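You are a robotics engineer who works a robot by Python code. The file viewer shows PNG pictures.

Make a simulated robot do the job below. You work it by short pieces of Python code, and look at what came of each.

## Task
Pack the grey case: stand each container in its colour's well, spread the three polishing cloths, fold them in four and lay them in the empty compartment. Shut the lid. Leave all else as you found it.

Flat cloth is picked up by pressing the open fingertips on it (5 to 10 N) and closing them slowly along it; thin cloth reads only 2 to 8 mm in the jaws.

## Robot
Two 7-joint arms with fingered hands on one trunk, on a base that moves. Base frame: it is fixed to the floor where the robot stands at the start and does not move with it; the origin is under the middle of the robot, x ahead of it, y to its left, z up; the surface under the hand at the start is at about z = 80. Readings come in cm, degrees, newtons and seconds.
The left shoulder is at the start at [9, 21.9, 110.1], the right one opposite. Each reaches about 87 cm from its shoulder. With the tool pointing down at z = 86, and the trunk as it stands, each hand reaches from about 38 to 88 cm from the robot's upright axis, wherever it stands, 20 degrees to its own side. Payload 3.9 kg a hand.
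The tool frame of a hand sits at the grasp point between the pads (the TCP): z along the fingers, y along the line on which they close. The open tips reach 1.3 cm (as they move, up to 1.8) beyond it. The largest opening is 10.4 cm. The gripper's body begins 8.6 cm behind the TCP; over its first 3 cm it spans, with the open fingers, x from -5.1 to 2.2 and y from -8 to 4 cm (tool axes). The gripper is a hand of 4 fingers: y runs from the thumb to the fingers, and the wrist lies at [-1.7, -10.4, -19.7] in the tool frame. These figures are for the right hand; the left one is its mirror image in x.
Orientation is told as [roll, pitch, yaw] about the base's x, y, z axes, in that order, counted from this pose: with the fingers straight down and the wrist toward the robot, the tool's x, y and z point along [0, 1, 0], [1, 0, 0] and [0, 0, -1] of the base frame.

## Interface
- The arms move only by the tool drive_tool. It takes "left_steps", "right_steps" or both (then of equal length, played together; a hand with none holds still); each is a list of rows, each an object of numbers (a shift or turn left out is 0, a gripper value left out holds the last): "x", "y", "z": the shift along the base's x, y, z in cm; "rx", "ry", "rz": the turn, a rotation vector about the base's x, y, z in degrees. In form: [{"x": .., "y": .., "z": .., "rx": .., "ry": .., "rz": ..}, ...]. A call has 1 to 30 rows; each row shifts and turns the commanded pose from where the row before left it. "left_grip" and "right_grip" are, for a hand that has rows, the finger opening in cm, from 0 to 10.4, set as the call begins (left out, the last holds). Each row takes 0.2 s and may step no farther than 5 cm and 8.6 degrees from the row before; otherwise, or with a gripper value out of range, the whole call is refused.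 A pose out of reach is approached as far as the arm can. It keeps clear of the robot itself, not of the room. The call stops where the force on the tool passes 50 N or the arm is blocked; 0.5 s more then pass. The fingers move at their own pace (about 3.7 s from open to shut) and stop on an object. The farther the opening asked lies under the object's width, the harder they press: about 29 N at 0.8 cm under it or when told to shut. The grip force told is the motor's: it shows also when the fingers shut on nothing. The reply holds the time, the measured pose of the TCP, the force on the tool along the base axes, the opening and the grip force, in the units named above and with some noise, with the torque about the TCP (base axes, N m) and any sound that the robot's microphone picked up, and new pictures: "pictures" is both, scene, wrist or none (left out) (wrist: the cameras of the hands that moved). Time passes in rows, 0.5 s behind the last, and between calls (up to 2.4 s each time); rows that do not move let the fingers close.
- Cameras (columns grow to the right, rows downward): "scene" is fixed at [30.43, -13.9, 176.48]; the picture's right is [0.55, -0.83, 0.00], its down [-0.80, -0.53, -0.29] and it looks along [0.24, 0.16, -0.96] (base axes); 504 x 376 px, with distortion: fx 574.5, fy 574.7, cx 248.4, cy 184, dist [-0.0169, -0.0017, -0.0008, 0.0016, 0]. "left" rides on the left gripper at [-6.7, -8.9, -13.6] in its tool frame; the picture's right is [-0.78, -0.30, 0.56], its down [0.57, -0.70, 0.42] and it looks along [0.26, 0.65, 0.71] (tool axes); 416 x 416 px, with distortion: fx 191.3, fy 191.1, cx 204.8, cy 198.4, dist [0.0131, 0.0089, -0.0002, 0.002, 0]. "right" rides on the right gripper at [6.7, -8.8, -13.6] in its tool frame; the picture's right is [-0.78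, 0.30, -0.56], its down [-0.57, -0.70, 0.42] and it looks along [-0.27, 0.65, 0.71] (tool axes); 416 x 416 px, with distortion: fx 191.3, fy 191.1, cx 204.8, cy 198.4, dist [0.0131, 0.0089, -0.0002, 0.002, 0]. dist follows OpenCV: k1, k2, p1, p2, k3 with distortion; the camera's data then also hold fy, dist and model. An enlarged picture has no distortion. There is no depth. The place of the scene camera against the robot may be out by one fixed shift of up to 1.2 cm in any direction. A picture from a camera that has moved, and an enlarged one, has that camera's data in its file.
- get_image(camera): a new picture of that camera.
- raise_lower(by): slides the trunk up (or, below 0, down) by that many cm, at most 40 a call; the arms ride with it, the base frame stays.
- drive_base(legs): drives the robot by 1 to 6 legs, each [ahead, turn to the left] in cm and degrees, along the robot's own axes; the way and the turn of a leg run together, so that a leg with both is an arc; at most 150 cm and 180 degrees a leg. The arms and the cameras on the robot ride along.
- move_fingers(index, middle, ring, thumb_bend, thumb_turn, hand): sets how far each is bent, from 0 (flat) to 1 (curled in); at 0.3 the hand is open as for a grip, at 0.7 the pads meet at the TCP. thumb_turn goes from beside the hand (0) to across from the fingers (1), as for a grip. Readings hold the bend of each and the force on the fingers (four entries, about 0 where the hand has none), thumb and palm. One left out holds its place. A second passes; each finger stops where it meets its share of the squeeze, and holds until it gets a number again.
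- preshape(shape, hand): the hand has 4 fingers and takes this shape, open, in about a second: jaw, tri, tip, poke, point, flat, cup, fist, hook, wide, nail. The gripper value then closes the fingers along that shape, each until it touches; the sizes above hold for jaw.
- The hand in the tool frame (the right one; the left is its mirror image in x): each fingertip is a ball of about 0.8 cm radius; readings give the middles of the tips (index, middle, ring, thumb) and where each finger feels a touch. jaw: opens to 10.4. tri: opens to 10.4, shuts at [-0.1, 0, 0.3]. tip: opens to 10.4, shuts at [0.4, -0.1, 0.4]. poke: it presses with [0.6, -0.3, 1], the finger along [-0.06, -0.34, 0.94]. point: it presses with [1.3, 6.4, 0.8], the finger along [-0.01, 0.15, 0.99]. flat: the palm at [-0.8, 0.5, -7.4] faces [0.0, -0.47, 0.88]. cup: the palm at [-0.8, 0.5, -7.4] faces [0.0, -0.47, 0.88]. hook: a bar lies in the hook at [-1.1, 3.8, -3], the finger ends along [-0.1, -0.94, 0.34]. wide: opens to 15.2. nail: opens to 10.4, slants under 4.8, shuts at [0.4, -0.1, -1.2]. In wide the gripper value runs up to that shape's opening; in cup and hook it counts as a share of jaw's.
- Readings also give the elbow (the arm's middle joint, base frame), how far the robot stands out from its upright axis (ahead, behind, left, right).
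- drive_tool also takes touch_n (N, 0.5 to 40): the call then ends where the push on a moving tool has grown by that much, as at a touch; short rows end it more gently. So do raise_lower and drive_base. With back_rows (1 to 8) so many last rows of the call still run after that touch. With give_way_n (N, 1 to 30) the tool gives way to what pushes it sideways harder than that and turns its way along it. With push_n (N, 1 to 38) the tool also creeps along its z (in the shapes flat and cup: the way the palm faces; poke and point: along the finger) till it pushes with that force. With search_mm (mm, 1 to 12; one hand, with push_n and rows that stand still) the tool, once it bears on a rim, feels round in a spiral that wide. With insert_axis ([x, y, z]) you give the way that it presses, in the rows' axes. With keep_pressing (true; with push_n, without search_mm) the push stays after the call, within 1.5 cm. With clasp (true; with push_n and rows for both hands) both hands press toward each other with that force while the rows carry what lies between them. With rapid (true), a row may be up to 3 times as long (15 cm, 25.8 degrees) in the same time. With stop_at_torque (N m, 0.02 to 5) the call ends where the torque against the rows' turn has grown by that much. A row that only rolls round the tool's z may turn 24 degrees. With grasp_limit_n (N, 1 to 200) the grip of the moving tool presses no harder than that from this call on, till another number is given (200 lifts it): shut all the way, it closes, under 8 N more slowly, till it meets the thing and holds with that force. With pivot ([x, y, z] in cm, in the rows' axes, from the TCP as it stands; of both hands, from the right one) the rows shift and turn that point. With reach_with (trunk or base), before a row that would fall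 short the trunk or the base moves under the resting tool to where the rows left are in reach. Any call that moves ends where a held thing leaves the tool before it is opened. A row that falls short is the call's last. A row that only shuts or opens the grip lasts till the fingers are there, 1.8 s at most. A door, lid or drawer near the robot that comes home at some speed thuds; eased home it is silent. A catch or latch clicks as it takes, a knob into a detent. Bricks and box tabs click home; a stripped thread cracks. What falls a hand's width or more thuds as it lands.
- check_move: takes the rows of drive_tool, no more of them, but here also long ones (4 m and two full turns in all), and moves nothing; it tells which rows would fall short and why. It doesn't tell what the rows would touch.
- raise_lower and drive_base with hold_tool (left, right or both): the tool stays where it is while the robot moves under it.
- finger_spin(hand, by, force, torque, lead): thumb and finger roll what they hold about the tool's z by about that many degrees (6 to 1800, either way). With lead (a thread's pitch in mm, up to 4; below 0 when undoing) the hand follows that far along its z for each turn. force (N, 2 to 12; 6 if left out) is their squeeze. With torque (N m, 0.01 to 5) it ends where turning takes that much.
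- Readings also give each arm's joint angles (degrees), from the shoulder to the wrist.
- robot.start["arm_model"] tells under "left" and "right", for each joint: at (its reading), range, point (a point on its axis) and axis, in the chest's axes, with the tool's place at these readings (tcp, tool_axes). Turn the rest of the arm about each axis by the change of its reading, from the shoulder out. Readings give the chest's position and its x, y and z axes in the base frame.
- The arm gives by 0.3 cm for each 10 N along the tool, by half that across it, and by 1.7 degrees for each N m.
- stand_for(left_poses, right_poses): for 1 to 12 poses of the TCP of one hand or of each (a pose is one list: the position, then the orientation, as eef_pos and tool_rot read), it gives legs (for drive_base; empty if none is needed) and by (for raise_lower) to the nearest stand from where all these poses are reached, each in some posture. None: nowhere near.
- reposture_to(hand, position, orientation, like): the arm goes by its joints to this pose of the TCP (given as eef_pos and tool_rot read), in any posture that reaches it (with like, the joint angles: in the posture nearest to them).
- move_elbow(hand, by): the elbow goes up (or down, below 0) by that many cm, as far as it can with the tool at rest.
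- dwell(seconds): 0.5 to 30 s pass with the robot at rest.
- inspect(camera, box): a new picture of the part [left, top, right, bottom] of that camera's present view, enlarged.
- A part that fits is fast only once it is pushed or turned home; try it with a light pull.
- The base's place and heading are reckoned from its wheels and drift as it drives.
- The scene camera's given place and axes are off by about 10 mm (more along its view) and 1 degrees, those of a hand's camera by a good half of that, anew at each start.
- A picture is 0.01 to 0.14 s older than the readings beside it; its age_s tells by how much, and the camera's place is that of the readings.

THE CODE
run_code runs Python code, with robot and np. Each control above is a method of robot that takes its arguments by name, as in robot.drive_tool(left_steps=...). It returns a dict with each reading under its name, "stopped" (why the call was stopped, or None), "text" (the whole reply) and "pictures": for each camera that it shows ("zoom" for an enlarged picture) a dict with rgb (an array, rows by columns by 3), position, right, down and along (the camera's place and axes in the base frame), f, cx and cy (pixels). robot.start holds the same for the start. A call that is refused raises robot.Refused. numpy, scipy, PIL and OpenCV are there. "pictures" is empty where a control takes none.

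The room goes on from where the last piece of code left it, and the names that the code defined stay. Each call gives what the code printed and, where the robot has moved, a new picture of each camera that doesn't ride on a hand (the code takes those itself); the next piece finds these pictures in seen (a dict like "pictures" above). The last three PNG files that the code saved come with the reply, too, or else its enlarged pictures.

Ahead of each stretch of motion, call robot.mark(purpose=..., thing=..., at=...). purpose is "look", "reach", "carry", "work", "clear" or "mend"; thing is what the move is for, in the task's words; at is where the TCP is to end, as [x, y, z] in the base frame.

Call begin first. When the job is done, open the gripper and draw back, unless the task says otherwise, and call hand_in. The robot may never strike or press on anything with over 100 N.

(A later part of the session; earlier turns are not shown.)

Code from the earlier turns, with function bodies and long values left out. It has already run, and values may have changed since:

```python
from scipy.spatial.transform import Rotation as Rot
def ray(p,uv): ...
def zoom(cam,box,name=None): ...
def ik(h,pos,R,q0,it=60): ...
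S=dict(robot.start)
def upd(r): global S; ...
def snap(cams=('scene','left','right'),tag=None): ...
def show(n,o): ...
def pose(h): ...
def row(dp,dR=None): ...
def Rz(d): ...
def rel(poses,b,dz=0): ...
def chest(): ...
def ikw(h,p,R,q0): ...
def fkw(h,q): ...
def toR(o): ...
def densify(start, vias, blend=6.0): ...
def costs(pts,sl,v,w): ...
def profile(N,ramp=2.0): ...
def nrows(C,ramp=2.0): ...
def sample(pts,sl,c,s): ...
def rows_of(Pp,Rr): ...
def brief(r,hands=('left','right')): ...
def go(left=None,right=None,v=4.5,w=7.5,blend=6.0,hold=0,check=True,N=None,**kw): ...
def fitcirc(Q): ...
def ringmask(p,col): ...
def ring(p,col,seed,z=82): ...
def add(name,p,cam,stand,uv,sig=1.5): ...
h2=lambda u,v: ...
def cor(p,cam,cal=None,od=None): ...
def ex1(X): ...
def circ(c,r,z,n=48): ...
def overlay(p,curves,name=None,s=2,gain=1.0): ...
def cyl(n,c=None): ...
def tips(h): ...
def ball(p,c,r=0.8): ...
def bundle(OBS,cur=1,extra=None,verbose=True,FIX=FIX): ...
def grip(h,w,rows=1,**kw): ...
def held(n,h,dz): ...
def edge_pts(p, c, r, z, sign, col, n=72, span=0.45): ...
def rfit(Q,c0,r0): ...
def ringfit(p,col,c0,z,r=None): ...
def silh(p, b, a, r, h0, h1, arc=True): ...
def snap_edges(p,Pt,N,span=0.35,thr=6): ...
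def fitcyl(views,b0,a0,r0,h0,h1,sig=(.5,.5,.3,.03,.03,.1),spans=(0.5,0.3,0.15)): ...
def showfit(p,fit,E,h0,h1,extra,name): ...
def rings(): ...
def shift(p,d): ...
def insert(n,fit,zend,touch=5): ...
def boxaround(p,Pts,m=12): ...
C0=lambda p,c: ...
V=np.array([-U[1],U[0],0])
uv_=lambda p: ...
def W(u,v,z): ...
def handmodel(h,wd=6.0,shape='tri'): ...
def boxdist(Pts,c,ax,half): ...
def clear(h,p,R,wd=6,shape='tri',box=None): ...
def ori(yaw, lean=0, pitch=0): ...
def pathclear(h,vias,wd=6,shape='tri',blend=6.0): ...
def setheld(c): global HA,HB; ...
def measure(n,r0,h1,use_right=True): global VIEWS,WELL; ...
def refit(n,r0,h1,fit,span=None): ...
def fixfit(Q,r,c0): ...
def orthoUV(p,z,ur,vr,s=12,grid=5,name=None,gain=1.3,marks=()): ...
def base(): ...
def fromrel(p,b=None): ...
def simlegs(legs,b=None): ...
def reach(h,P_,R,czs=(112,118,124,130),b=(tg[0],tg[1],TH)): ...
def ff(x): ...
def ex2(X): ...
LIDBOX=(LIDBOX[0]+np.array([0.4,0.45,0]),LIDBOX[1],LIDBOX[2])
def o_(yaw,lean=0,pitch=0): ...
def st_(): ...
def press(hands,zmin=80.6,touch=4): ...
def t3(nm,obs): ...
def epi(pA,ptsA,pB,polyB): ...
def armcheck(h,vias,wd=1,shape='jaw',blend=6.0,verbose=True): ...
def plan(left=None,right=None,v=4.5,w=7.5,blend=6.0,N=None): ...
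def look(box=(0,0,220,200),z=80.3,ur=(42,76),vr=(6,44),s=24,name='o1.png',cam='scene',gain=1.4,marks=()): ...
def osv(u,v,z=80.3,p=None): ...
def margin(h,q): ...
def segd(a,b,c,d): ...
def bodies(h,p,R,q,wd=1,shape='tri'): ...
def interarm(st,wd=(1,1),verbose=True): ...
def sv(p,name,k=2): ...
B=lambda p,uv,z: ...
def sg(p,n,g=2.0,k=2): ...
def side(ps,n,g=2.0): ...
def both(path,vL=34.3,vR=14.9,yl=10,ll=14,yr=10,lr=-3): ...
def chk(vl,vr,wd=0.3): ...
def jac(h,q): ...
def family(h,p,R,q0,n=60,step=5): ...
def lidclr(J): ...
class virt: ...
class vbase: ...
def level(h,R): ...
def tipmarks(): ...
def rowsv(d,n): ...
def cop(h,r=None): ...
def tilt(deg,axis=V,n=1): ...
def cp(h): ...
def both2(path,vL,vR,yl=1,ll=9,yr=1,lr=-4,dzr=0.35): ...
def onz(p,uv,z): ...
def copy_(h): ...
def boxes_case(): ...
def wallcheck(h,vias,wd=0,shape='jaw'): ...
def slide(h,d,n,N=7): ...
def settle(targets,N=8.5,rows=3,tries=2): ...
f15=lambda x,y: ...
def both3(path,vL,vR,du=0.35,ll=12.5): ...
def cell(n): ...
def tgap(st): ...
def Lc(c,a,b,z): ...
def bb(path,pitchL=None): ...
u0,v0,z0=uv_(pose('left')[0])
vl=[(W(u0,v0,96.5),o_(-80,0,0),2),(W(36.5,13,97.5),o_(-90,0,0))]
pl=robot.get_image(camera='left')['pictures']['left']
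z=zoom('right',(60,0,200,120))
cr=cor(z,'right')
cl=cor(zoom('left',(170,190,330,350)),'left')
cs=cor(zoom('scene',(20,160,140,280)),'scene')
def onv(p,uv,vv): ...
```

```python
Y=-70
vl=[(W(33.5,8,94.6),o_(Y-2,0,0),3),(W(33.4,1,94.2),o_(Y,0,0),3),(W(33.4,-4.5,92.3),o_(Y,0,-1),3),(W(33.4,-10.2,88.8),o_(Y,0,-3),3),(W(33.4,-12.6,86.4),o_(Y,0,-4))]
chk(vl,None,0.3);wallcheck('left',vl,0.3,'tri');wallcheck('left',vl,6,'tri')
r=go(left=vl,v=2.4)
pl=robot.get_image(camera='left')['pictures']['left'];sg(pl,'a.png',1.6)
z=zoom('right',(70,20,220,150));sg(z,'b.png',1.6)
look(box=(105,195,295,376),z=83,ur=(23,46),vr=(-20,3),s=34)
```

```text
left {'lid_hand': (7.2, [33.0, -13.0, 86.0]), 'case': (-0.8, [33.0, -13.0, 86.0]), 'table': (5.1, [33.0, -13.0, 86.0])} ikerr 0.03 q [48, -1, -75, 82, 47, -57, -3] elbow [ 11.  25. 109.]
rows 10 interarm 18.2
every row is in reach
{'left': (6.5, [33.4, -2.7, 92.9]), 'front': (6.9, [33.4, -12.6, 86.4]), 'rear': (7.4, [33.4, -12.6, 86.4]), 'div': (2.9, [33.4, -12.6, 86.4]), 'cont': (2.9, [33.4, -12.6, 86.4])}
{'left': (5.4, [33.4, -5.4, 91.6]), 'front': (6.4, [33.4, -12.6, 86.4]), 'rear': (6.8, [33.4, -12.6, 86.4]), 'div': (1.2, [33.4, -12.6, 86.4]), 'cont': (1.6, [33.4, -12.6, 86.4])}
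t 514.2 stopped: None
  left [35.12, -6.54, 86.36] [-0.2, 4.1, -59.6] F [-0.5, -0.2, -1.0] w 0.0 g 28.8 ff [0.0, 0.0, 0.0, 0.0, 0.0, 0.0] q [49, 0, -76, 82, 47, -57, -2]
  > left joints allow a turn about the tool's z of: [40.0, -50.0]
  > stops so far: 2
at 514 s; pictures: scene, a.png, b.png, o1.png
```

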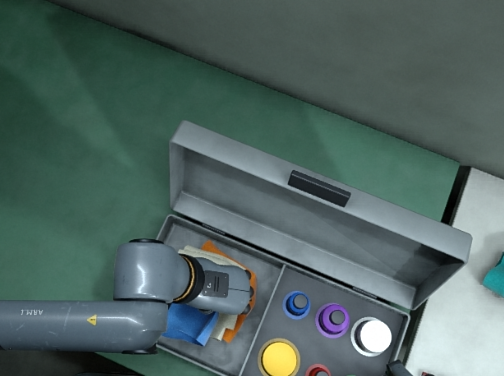

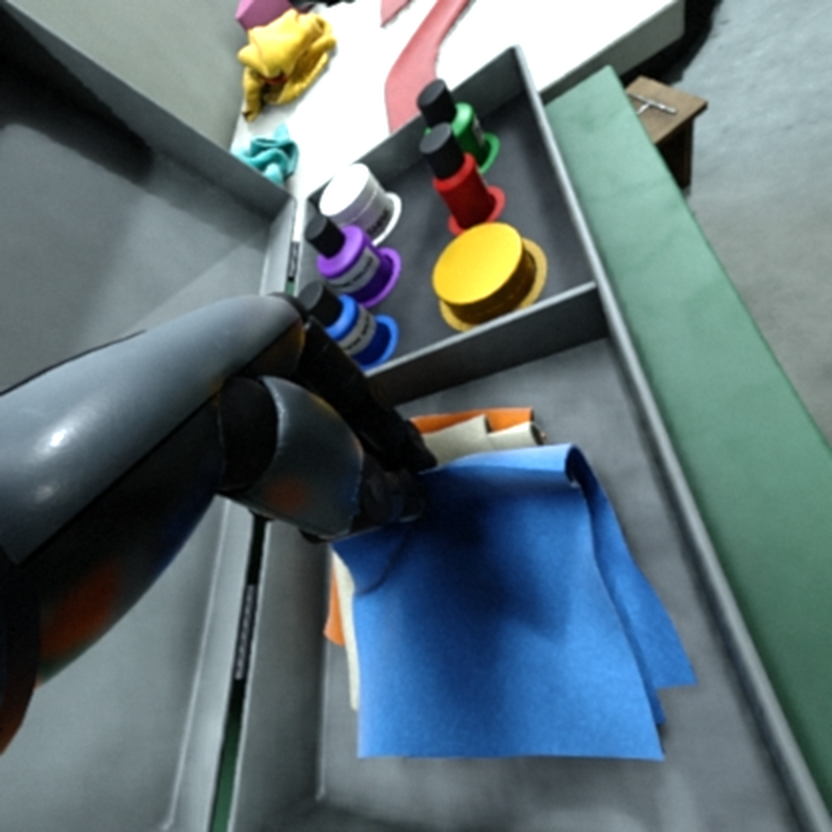

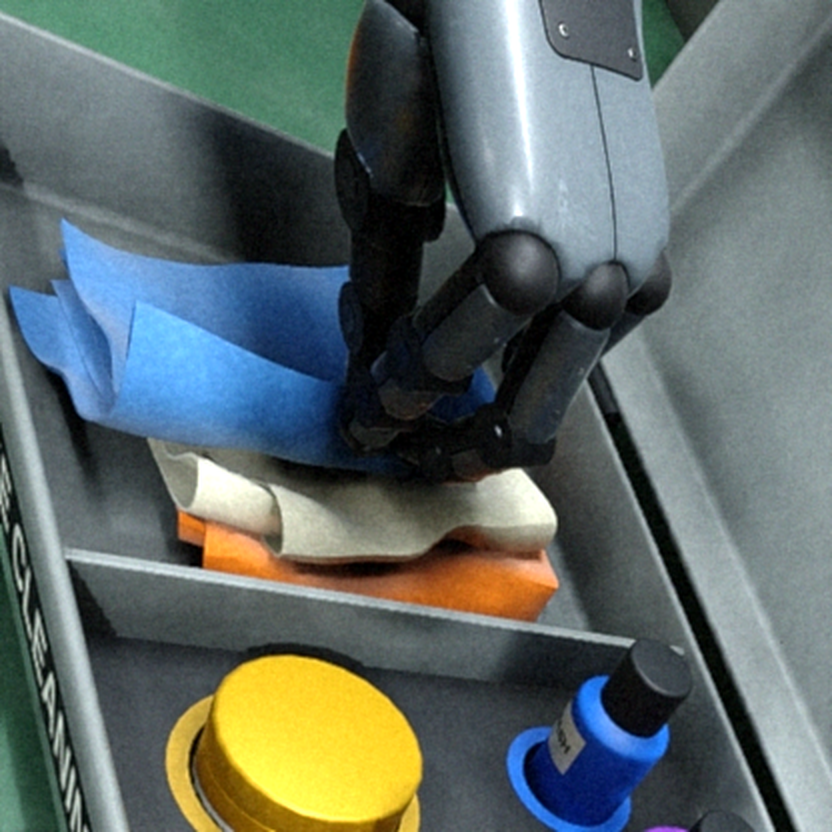

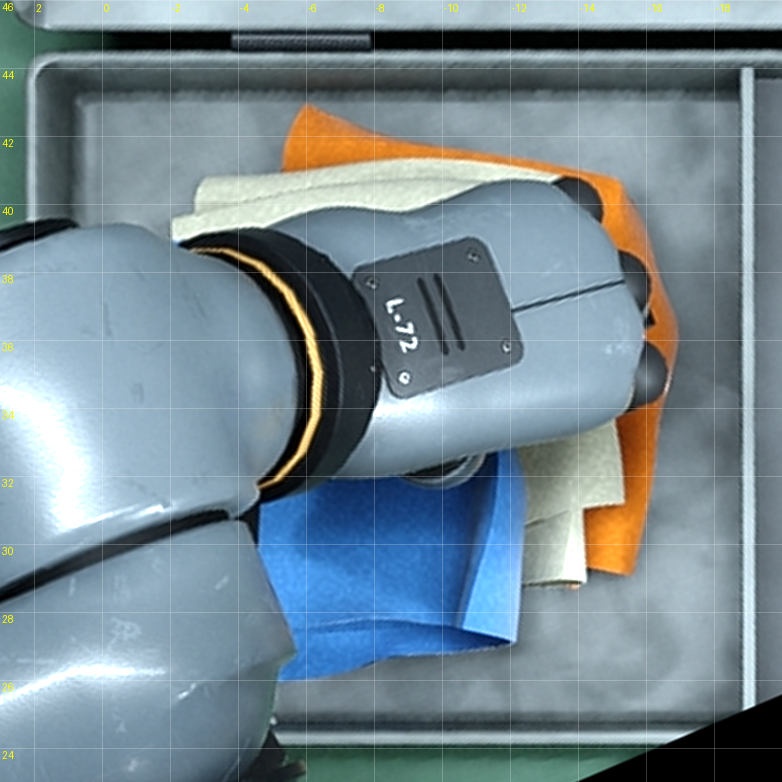

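```python
robot.mark(purpose='clear',thing='blue cloth',at=W(35,5,98).round(1).tolist())
r=upd(robot.move_fingers(hand='left',index=0.5,middle=0.5));brief(r,['left']);print(S['left_bend'],S['left_fingertips'])
z=zoom('right',(70,20,220,150));sg(z,'b.png',1.6)
pl=robot.get_image(camera='left')['pictures']['left'];sg(pl,'a.png',1.6)
```

```text
t 515.5 stopped: None
  left [35.12, -6.51, 86.38] [-0.2, 4.0, -59.6] F [-0.5, -0.4, -0.7] w 1.03 g 0.1 ff [0.0, 0.0, 0.1, 0.0, 0.0, 0.0] q [49, 0, -76, 83, 47, -57, -2]
  > stops so far: 2
[0.42, 0.5, 1.0, 0.79, 1.0] [[-1.02, 3.9, 0.77], [1.13, 3.37, 0.4], [3.07, -0.46, -6.48], [-0.4, 2.45, -1.23]]
at 516 s; pictures: scene, b.png, a.png
```

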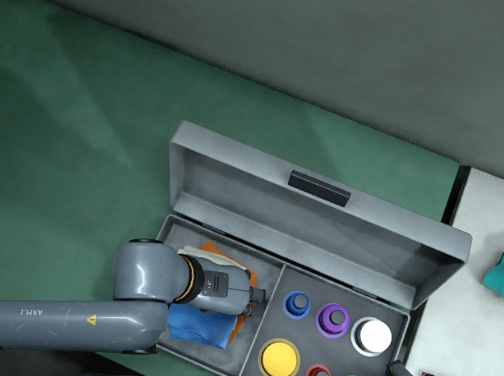

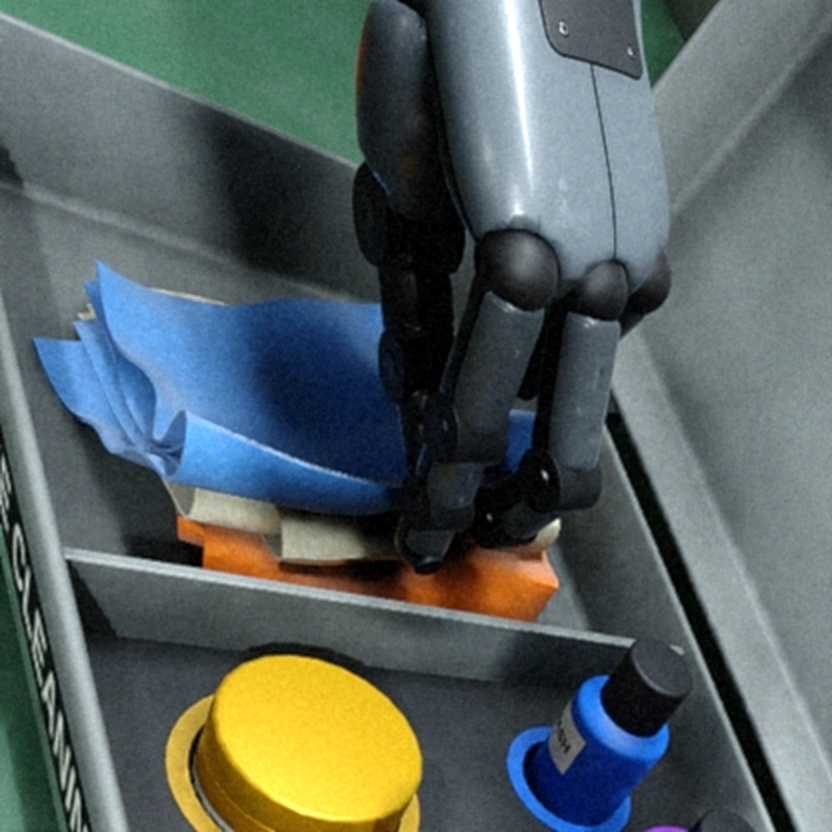

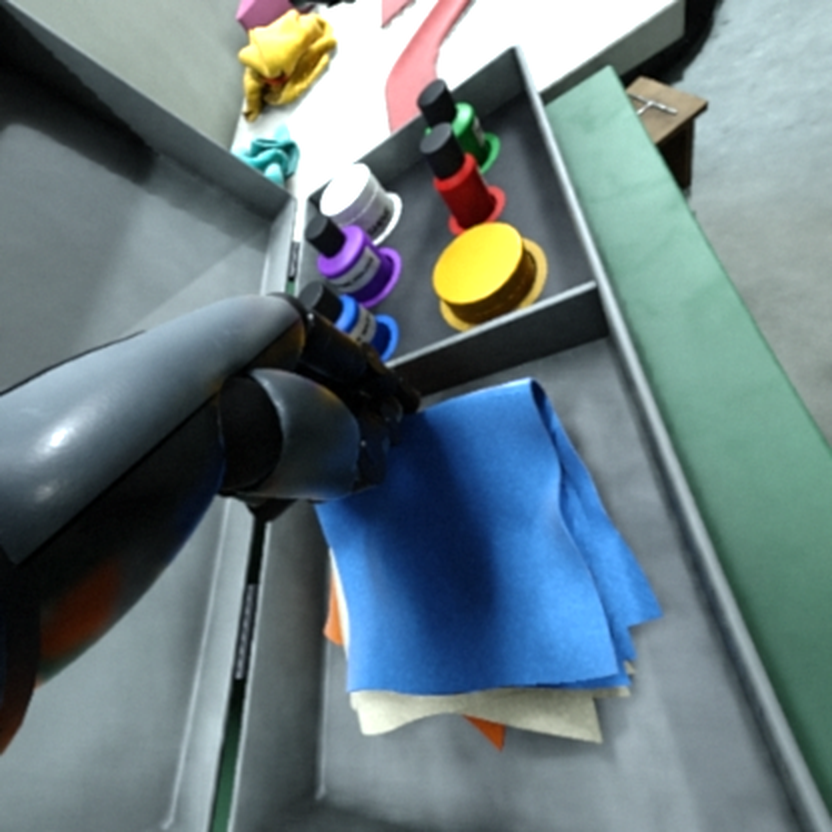

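```python
u0,v0,z0=uv_(pose('left')[0])
r=go(left=[(W(u0,v0-0.3,91),o_(Y,0,-3))],v=1.8)
z=zoom('right',(70,20,220,150));sg(z,'b.png',1.6);cr=cor(z,'right')
pl=robot.get_image(camera='left')['pictures']['left'];sg(pl,'a.png',1.6)
```

```text
t 516.8 stopped: None
  left [35.16, -6.82, 91.01] [0.4, 3.0, -59.6] F [-0.9, -0.3, -0.5] w 0.72 g 0.0 ff [0.0, 0.0, 0.1, 0.1, 0.1, 0.0] q [51, 1, -72, 89, 48, -62, 0]
  > left joints allow a turn about the tool's z of: [50.0, -60.0]
  > stops so far: 2
at 517 s; pictures: scene, b.png, a.png
```

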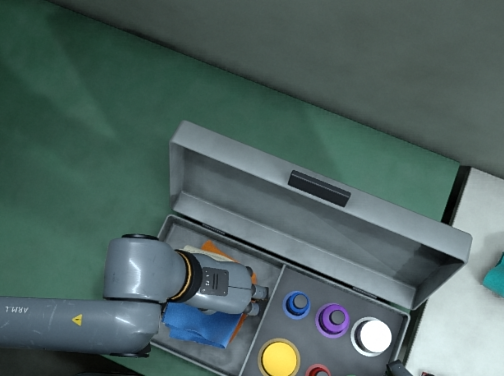

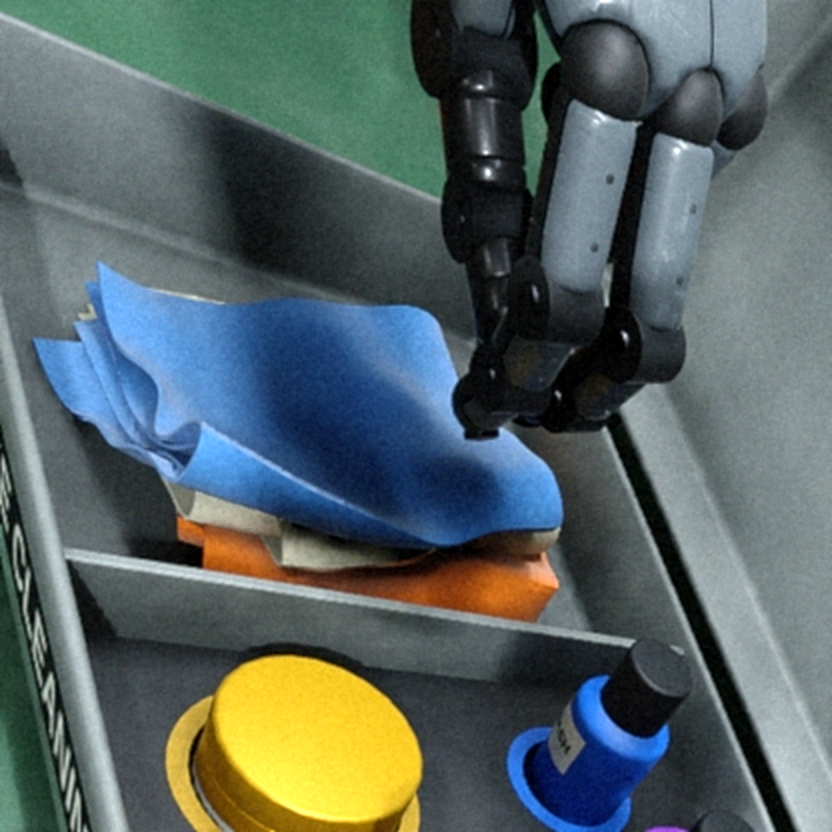

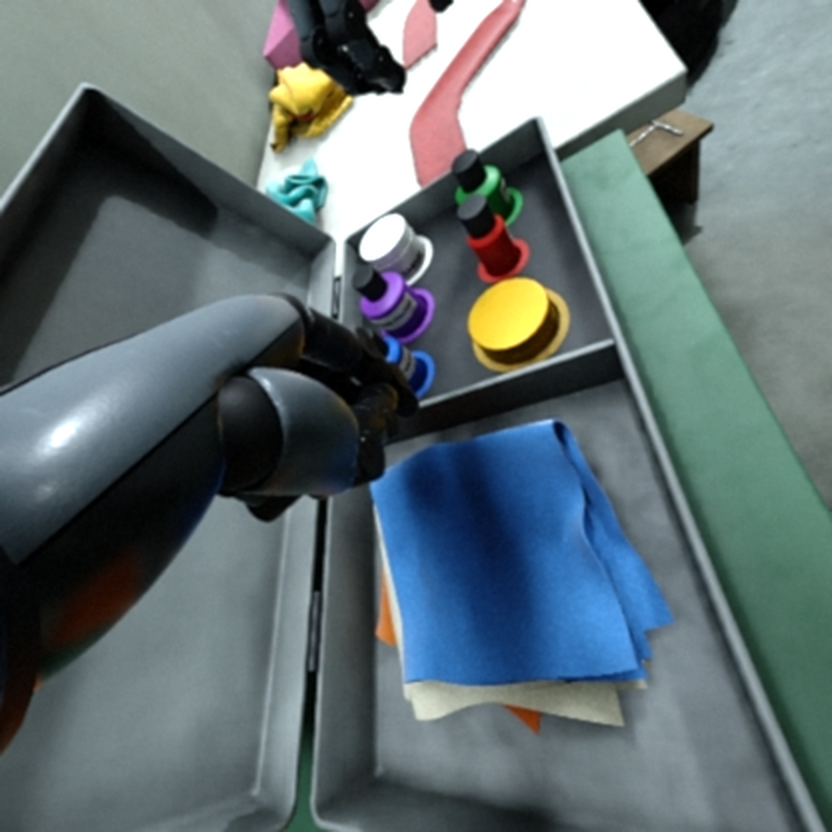

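```python
cl=cor(pl,'left')
t3('spine near top',[(cl,h2(555,421)),(cr,h2(202,423))]);t3('top corner',[(cl,h2(640,667)),(cr,h2(99,262))]);t3('bottom corner',[(cl,h2(673,621)),(cr,h2(34,339))])
t3('spine far',[(cl,h2(371,488)),(cr,h2(560,500))]);t3('far left',[(cl,h2(404,682)),(cr,h2(425,308))])
t3('divider/front rim',[(cl,h2(613,343)),(cr,h2(66,552))])
```

```text
spine near top [ 27.72 -15.49  86.66] [0.34 0.34]
top corner [27.35 -5.27 83.17] [0.32 0.32]
bottom corner [25.68 -6.84 81.18] [0.25 0.25]
spine far [ 39.29 -14.27  86.24] [0.08 0.08]
far left [37.9  -4.27 84.78] [0.06 0.06]
divider/front rim [ 24.26 -19.42  85.43] [0.32 0.32]
at 517 s; pictures: none, as the robot has not moved
```

```python
for yw in (0,-10,-20):
    vl=[(W(33.8,-13.2,91),o_(yw-8,0,0),1.5),(W(33.8,-13.6,88.5),o_(yw,0,0),1),(W(33.8,-13.6,83),o_(yw,0,0))]
    print(yw);chk(vl,None,8.3);wallcheck('left',vl,8.3,'jaw')
```

```text
0
left {'lid_hand': (3.5, [34.0, -14.0, 83.0]), 'case': (-3.7, [34.0, -14.0, 83.0]), 'table': (1.9, [34.0, -14.0, 83.0])} ikerr 0.01 q [33, -13, -82, 70, -6, -74, 76] elbow [  5.  18. 105.]
rows 13 interarm 14.0
every row is in reach
{'left': (9.7, [33.4, -12.9, 91.0]), 'front': (1.3, [33.8, -13.6, 83.2]), 'rear': (2.7, [33.8, -13.6, 83.2]), 'div': (3.0, [33.8, -13.6, 83.2]), 'cont': (2.1, [33.4, -12.9, 91.0])}
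-10
left {'lid_hand': (3.0, [34.0, -14.0, 83.0]), 'case': (-3.7, [34.0, -14.0, 83.0]), 'table': (1.9, [34.0, -14.0, 83.0])} ikerr 0.01 q [33, -10, -82, 74, -3, -69, 67] elbow [  6.  19. 104.]
rows 11 interarm 16.1
every row is in reach
{'left': (9.7, [33.4, -12.9, 91.0]), 'front': (1.4, [33.8, -13.6, 83.2]), 'rear': (2.2, [33.8, -13.6, 83.2]), 'div': (2.0, [33.8, -13.6, 83.2]), 'cont': (2.1, [33.4, -12.9, 91.0])}
-20
left {'lid_hand': (2.7, [34.0, -14.0, 83.0]), 'case': (-3.7, [34.0, -14.0, 83.0]), 'table': (1.9, [34.0, -14.0, 83.0])} ikerr 0.01 q [34, -7, -81, 76, 1, -64, 57] elbow [  6.  21. 104.]
rows 10 interarm 17.6
every row is in reach
{'left': (9.7, [33.4, -12.9, 91.0]), 'front': (1.7, [33.8, -13.6, 83.2]), 'rear': (1.9, [33.8, -13.6, 83.2]), 'div': (1.0, [33.8, -13.6, 83.2]), 'cont': (2.1, [33.4, -12.9, 91.0])}
at 517 s; pictures: scene
```

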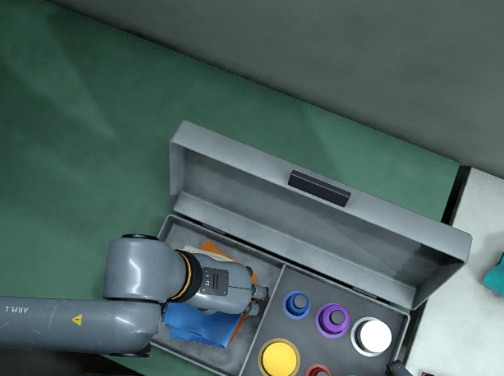

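```python
Rp=o_(-5,0,0)
robot.mark(purpose='work',thing='polishing cloths',at=W(33.9,-13.6,83.6).round(1).tolist())
vl=[(W(33.9,-13.2,91.3),o_(-25,0,0),1.5),(W(33.9,-13.6,88.6),Rp)]
r=go(left=vl,left_grip=7.5,hold=2);print(S['left_shape'],[uv_(t).round(1).tolist() for t in tips('left')])
pl=robot.get_image(camera='left')['pictures']['left'];sg(pl,'a.png',1.6)
z=zoom('right',(70,20,220,150));sg(z,'b.png',1.6)
```

```text
t 519.5 stopped: None
  left [35.78, -7.38, 88.58] [-0.1, -0.2, 5.0] F [-0.7, -0.4, -0.4] w 7.52 g 0.1 ff [0.1, 0.0, 0.0, 0.0, 0.0, 0.0] q [50, -6, -88, 83, 11, -78, 82]
  > left joints allow a turn about the tool's z of: [120.0, -10.0]
  > stops so far: 2
tri [[38.2, -15.1, 88.3], [38.5, -12.9, 88.1], [33.4, -10.6, 94.0], [29.4, -13.2, 88.2]]
at 520 s; pictures: scene, a.png, b.png
```

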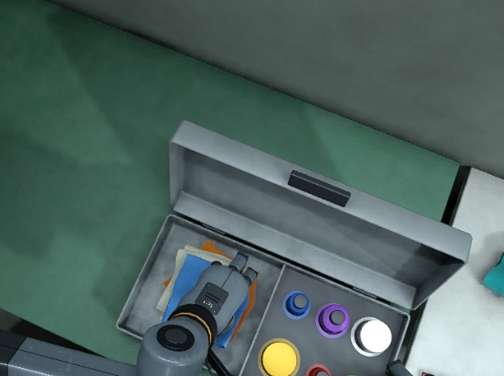

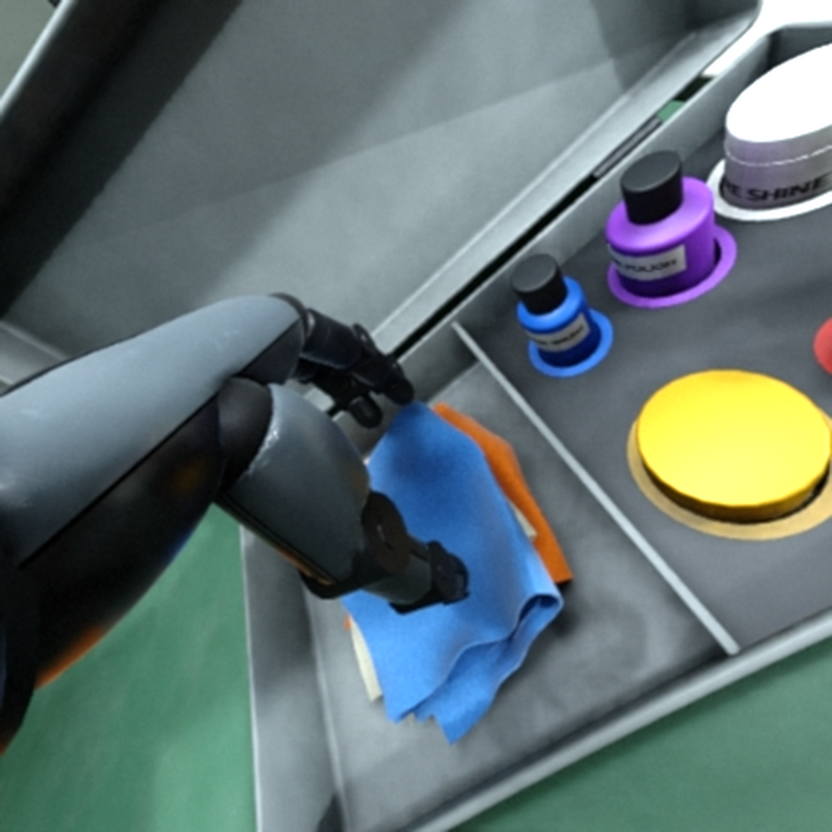

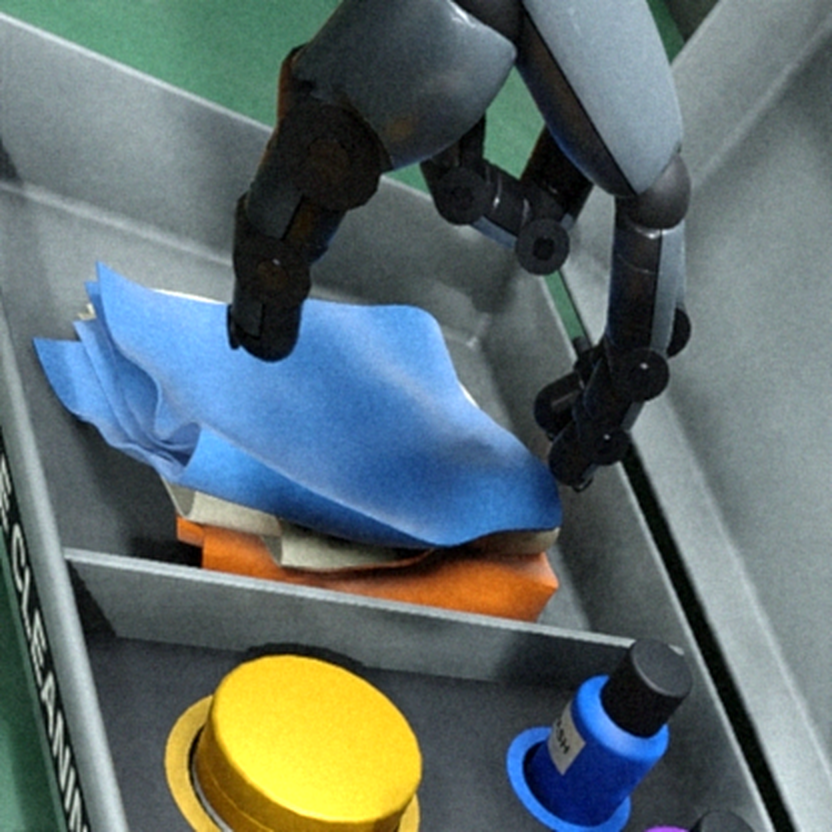

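```python
d=W(33.7,-13.8,83.0)-pose('left')[0]
r=upd(robot.drive_tool(left_steps=rowsv(d,10),touch_n=3));brief(r,['left']);print(uv_(pose('left')[0]))
z=zoom('right',(70,20,220,150));sg(z,'a.png',1.6)
u0,v0,z0=uv_(pose('left')[0])
robot.mark(purpose='clear',thing='polishing cloths',at=W(u0,v0,91).round(1).tolist())
r=go(left=[(W(u0,v0,91),o_(-8,0,0))],v=2.2,hold=1)
z=zoom('right',(70,20,220,150));sg(z,'b.png',1.6);cr=cor(z,'right')
pl=robot.get_image(camera='left')['pictures']['left'];sg(pl,'c.png',1.6);cl=cor(pl,'left')
```

```text
t 522.5 stopped: stopped in row 10 (left hand): the force on the tool changed by as much as was asked; the commanded pose now lies on the row's line, as far along as the tool got
  left [35.58, -7.57, 83.46] [0.0, -0.1, 4.9] F [-0.5, -0.3, 0.9] w 7.52 g 0.1 ff [0.1, 0.1, 0.0, 0.0, 0.1, 0.0] q [57, -7, -98, 77, 16, -70, 92]
  > left joints allow a turn about the tool's z of: [60.0, -10.0]
  > stops so far: 2
  > stopped in row 10 (left hand): the force on the tool changed by as much as was asked; the commanded pose now lies on the row's line, as far along as the tool got
[ 33.68 -13.75  83.46]
t 524.0 stopped: None
  left [35.56, -7.56, 90.92] [-0.3, 0.2, 2.5] F [-0.4, -0.2, -0.6] w 7.45 g 0.0 ff [0.1, 0.1, 0.0, 0.0, 0.0, 0.0] q [71, -2, -96, 90, 28, -74, 95]
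  > left joints allow a turn about the tool's z of: [60.0, -30.0]
  > stops so far: 2
at 524 s; pictures: scene, a.png, b.png, c.png
```

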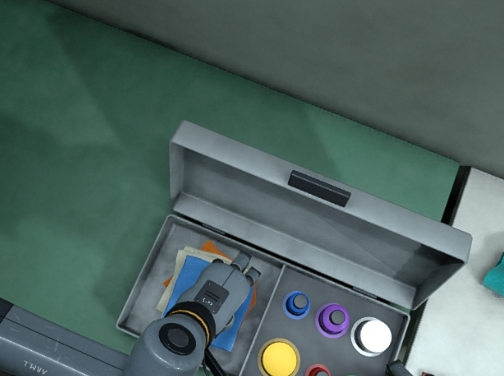

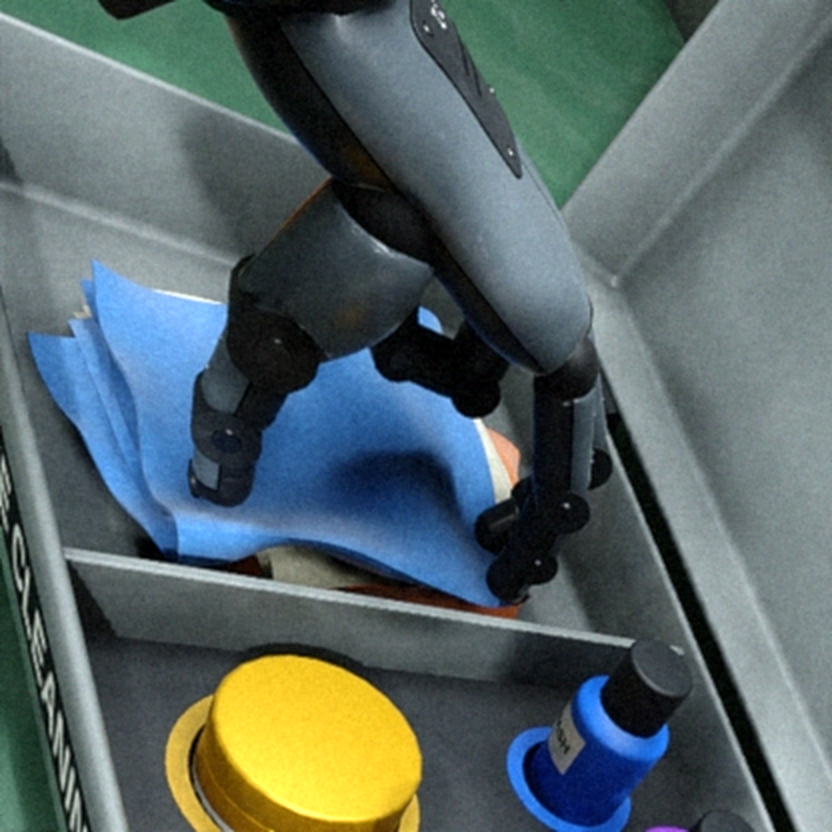

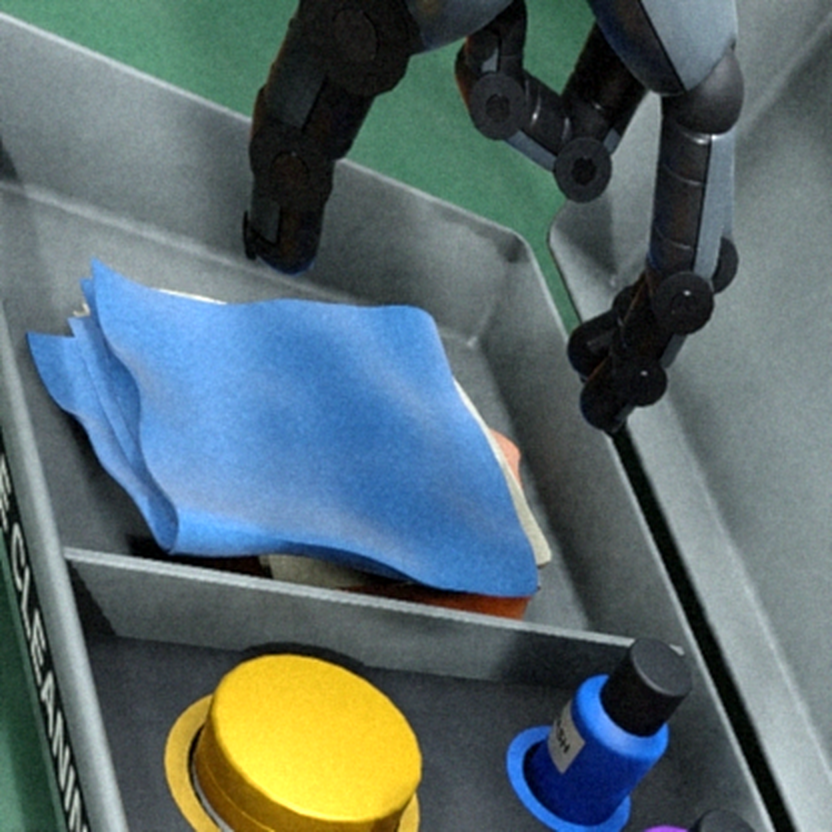

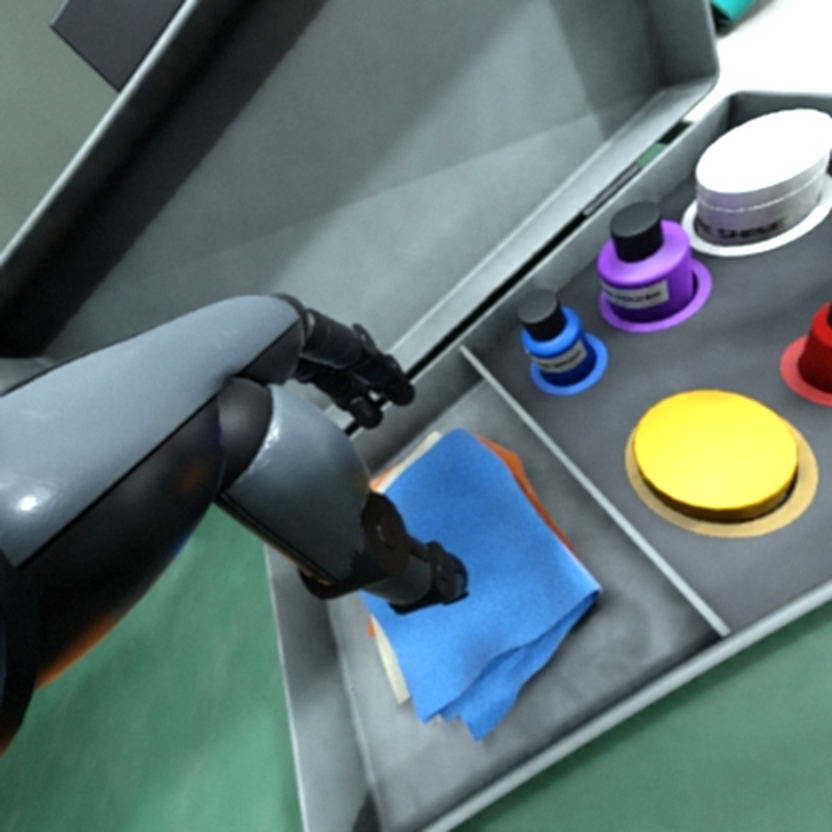

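```python
t3('spine near top',[(cl,h2(601,590)),(cr,h2(178,535))])
zl=zoom('left',(10,0,120,110));sg(zl,'a.png',1.8);cl=cor(zl,'left')
zs=zoom('scene',(275,155,365,222));sg(zs,'b.png',1.6);cs=cor(zs,'scene')
pr=robot.get_image(camera='right')['pictures']['right'];sg(pr,'c.png',1.6)
print(LIDBOX, uv_(LIDBOX[0]))
```

```text
spine near top [ 27.33 -16.76  84.07] [0.37 0.37]
(array([ 51.54075027, -10.16146121,  95.15910944]), array([[ 0.24309534,  0.04373976,  0.96901573],
       [ 0.95370103,  0.1715979 , -0.24699901],
       [-0.17708474,  0.98419561,  0.        ]]), array([10.1,  2.2, 20.8])) [ 48.93 -19.13  95.16]
at 524 s; pictures: a.png, b.png, c.png
```

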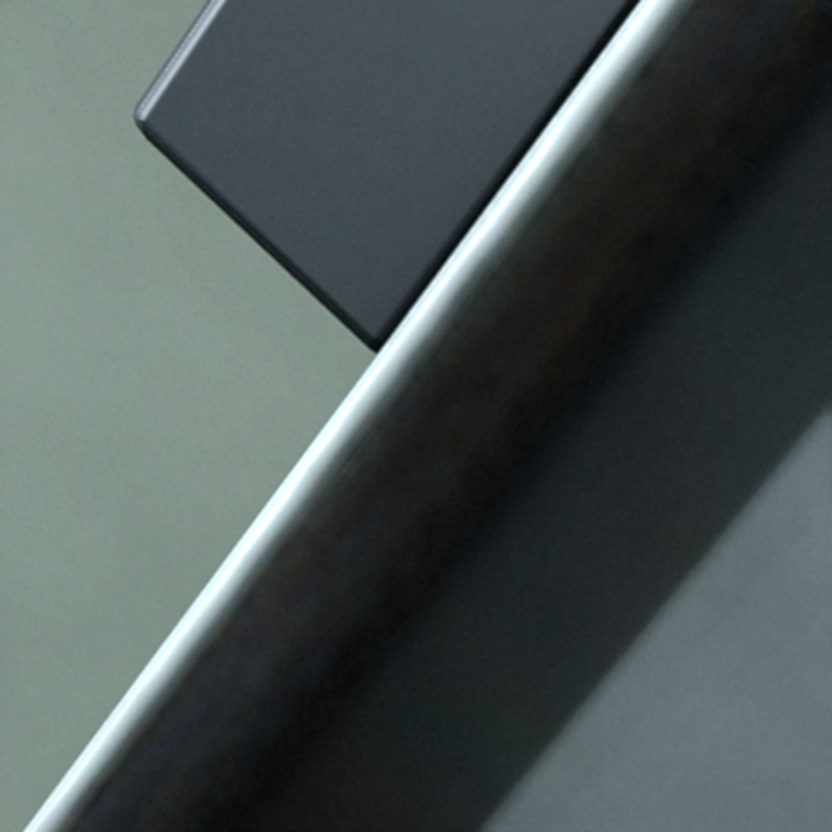

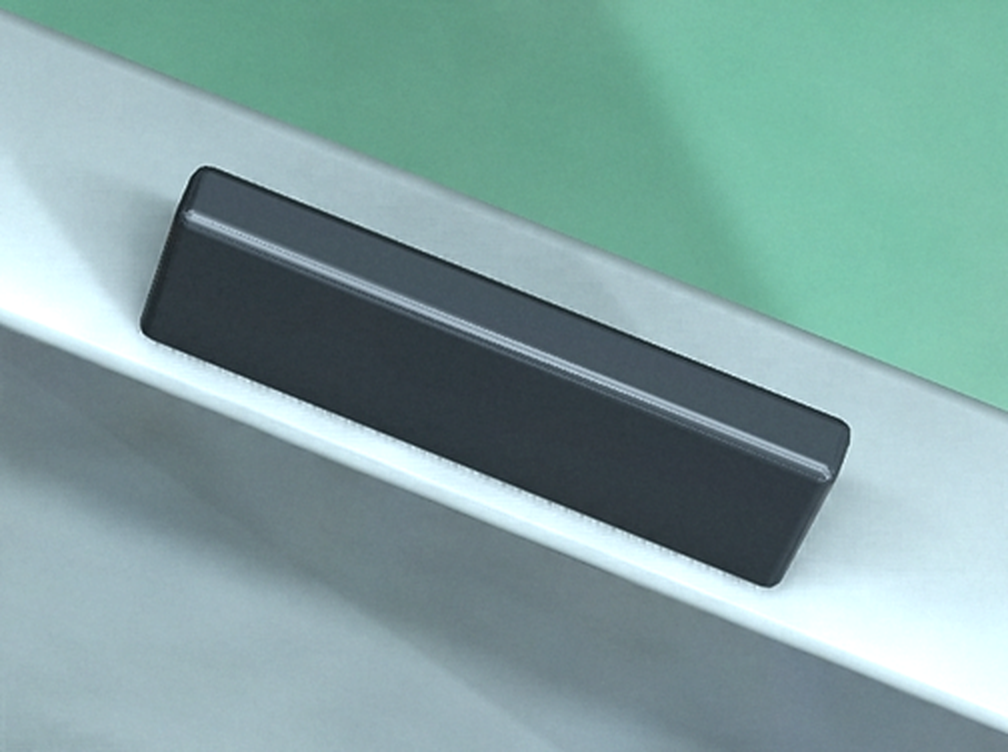

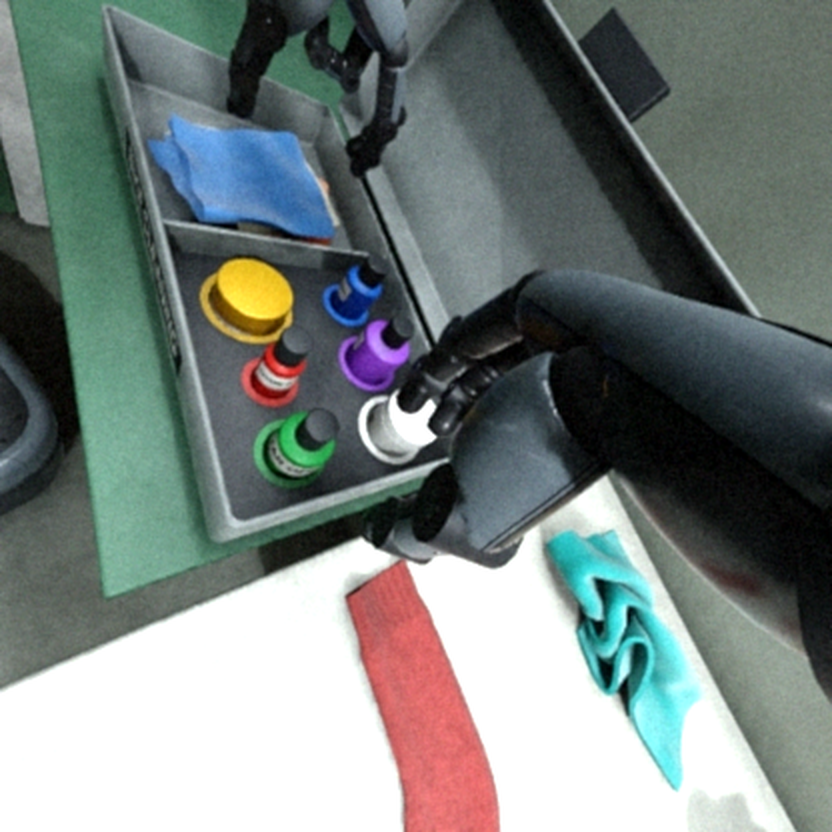

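```python
zr=zoom('right',(275,0,350,75));sg(zr,'a.png',2.0);cr=cor(zr,'right');prc=cor(pr,'right')
t3('tab top left (l,s)',[(cl,h2(138,122)),(cs,h2(183,215))]);t3('tab base left (l,s)',[(cl,h2(378,350)),(cs,h2(141,332))])
t3('tab top left (r,s)',[(prc,h2(614,8)),(cs,h2(183,215))]);t3('tab top right (r,s)',[(prc,h2(667,87)),(cs,h2(832,478))]);t3('tab base right (r,s)',[(prc,h2(628,120)),(cs,h2(775,588))])
print('top back left',onz(cs,h2(203,166),108),'rim',onz(cs,h2(140,385),105.3),'outer',onz(cs,h2(250,115),104.3))
```

```text
tab top left (l,s) [ 50.75 -15.39 107.62] [0.01 0.01]
tab base left (l,s) [ 50.07 -15.37 105.07] [0.03 0.03]
tab top left (r,s) [ 50.61 -15.15 107.41] [0.3 0.3]
tab top right (r,s) [ 50.59 -22.88 107.4 ] [0.37 0.37]
tab base right (r,s) [ 49.92 -22.95 105.05] [0.29 0.29]
top back left [51.2, -15.4, 108.0] rim [49.4, -15.6, 105.3] outer [53.3, -15.5, 104.3]
at 524 s; pictures: a.png
```

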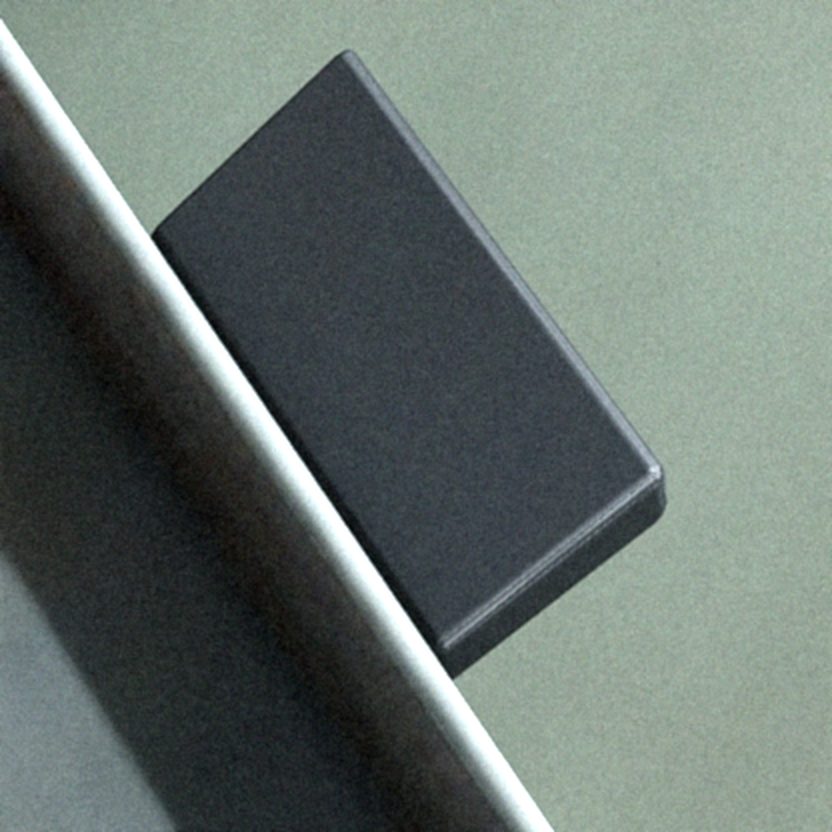

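```python
HU,HZ,VT=44.3,86.0,-18.6
def lidpt(th,r,h,v=None):
    t=np.radians(th);return W(HU-r*np.cos(t)+h*np.sin(t),VT if v is None else v,HZ+r*np.sin(t)+h*np.cos(t))
def pit(th): return np.interp(th,[0,104.7],[74,-2])
def cage(th,r=21.5,h=1.08,yaw=0):
    R=o_(yaw,0,pit(th));return lidpt(th,r,h)-0.35*R[:,2],R
for d,dz in ((20,0),(25,0),(30,0),(25,-8),(30,-8),(22,-12)):
    with vbase(-d,dz):
        q=np.array(S['right_joint angles'],float);P0,R0=pose('right');out=[]
        seq=[(P0+(cage(104.7)[0]+[0,0,8]-P0)*k,Rot.from_matrix([R0,cage(104.7)[1]]).mean([1-k+1e-6,k]).as_matrix()) for k in np.linspace(0.1,1,10)]
        em=0
        for P_,R_ in seq: q,e,J=ikw('right',P_,R_,q);em=max(em,e)
        print(d,dz,'base',uv_(S['chest position']).round(1),'approach err',round(em,1))
        for th in np.linspace(104.7,0,22):
            q,e,J=ikw('right',*cage(th),q);out.append((int(th),round(float(e),1),np.round(q).astype(int).tolist(),uv_(J[3]).round().tolist(),round(float(np.linalg.norm(J[5]-J[1])))))
        for o in out[::7]: print('   ',o)
        print('    maxerr',max(o[1] for o in out))
```

```text
20 0 base [-29.3  -7.2 127.9] approach err 0.0
    (104, 0.0, [64, 59, -57, 36, -67, 64, 126], [13.0, -35.0, 126.0], 60)
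    (69, 0.0, [36, 98, -51, 103, -78, 19, 149], [1.0, -50.0, 132.0], 40)
    (34, 0.0, [-30, 57, 8, 127, -150, 16, 166], [-16.0, -51.0, 114.0], 32)
    (0, 0.0, [-32, 34, -9, 100, -161, -33, 137], [-22.0, -44.0, 106.0], 44)
    maxerr 0.0
25 0 base [-34.   -8.9 127.9] approach err 16.2
    (104, 26.7, [80, 42, -144, 33, 21, 99, 63], [11.0, -29.0, 126.0], 63)
    (69, 0.0, [109, 74, -143, 77, -4, 45, 52], [5.0, -40.0, 141.0], 53)
    (34, 0.0, [83, 99, -122, 118, -22, -2, 34], [-2.0, -50.0, 136.0], 36)
    (0, 0.0, [28, 81, -86, 106, -72, -36, 52], [-2.0, -50.0, 122.0], 39)
    maxerr 26.7
30 0 base [-38.7 -10.6 127.9] approach err 36.1
    (104, 50.5, [131, 77, -144, 112, -21, 67, 14], [-4.0, -42.0, 147.0], 39)
    (69, 0.0, [94, 42, -144, 24, -12, 90, 18], [6.0, -28.0, 132.0], 63)
    (34, 0.0, [113, 68, -144, 94, -57, 32, 51], [1.0, -39.0, 142.0], 44)
    (0, 0.0, [89, 60, -127, 108, -157, 42, 142], [5.0, -37.0, 133.0], 41)
    maxerr 50.5
25 -8 base [-34.   -8.9 119.9] approach err 13.3
    (104, 12.2, [94, 34, -144, 5, -42, 112, -40], [11.0, -22.0, 124.0], 63)
    (69, 0.0, [116, 50, -140, 55, -52, 91, -9], [8.0, -28.0, 136.0], 57)
    (34, 0.0, [129, 61, -144, 105, -82, 63, 41], [4.0, -33.0, 140.0], 39)
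    (0, 0.0, [110, 35, -143, 112, -120, 66, 104], [9.0, -21.0, 132.0], 37)
    maxerr 12.2
30 -8 base [-38.7 -10.6 119.9] approach err 36.9
    (104, 28.2, [88, 4, -105, 5, 85, -98, 86], [0.0, -10.0, 118.0], 64)
    (69, 0.0, [58, -2, 18, 64, -54, -103, 97], [-1.0, -15.0, 106.0], 54)
    (34, 0.0, [16, -15, -2, 100, -69, -85, 116], [-18.0, -18.0, 94.0], 41)
    (0, 0.3, [-8, -7, -13, 89, -90, -68, 169], [-27.0, -26.0, 91.0], 45)
    maxerr 35.8
22 -12 base [-31.2  -7.8 115.9] approach err 7.0
    (104, 7.1, [-63, 144, 58, 85, 83, -62, 87], [4.0, -38.0, 130.0], 55)
    (69, 0.0, [-60, 133, 54, 118, 48, -74, 124], [2.0, -43.0, 130.0], 42)
    (34, 0.0, [-63, 142, 30, 139, 11, -99, 169], [4.0, -40.0, 129.0], 30)
    (0, 16.5, [-63, 144, 16, 141, -8, -107, 169], [4.0, -40.0, 129.0], 27)
    maxerr 16.5
at 524 s; pictures: none, as the robot has not moved
```

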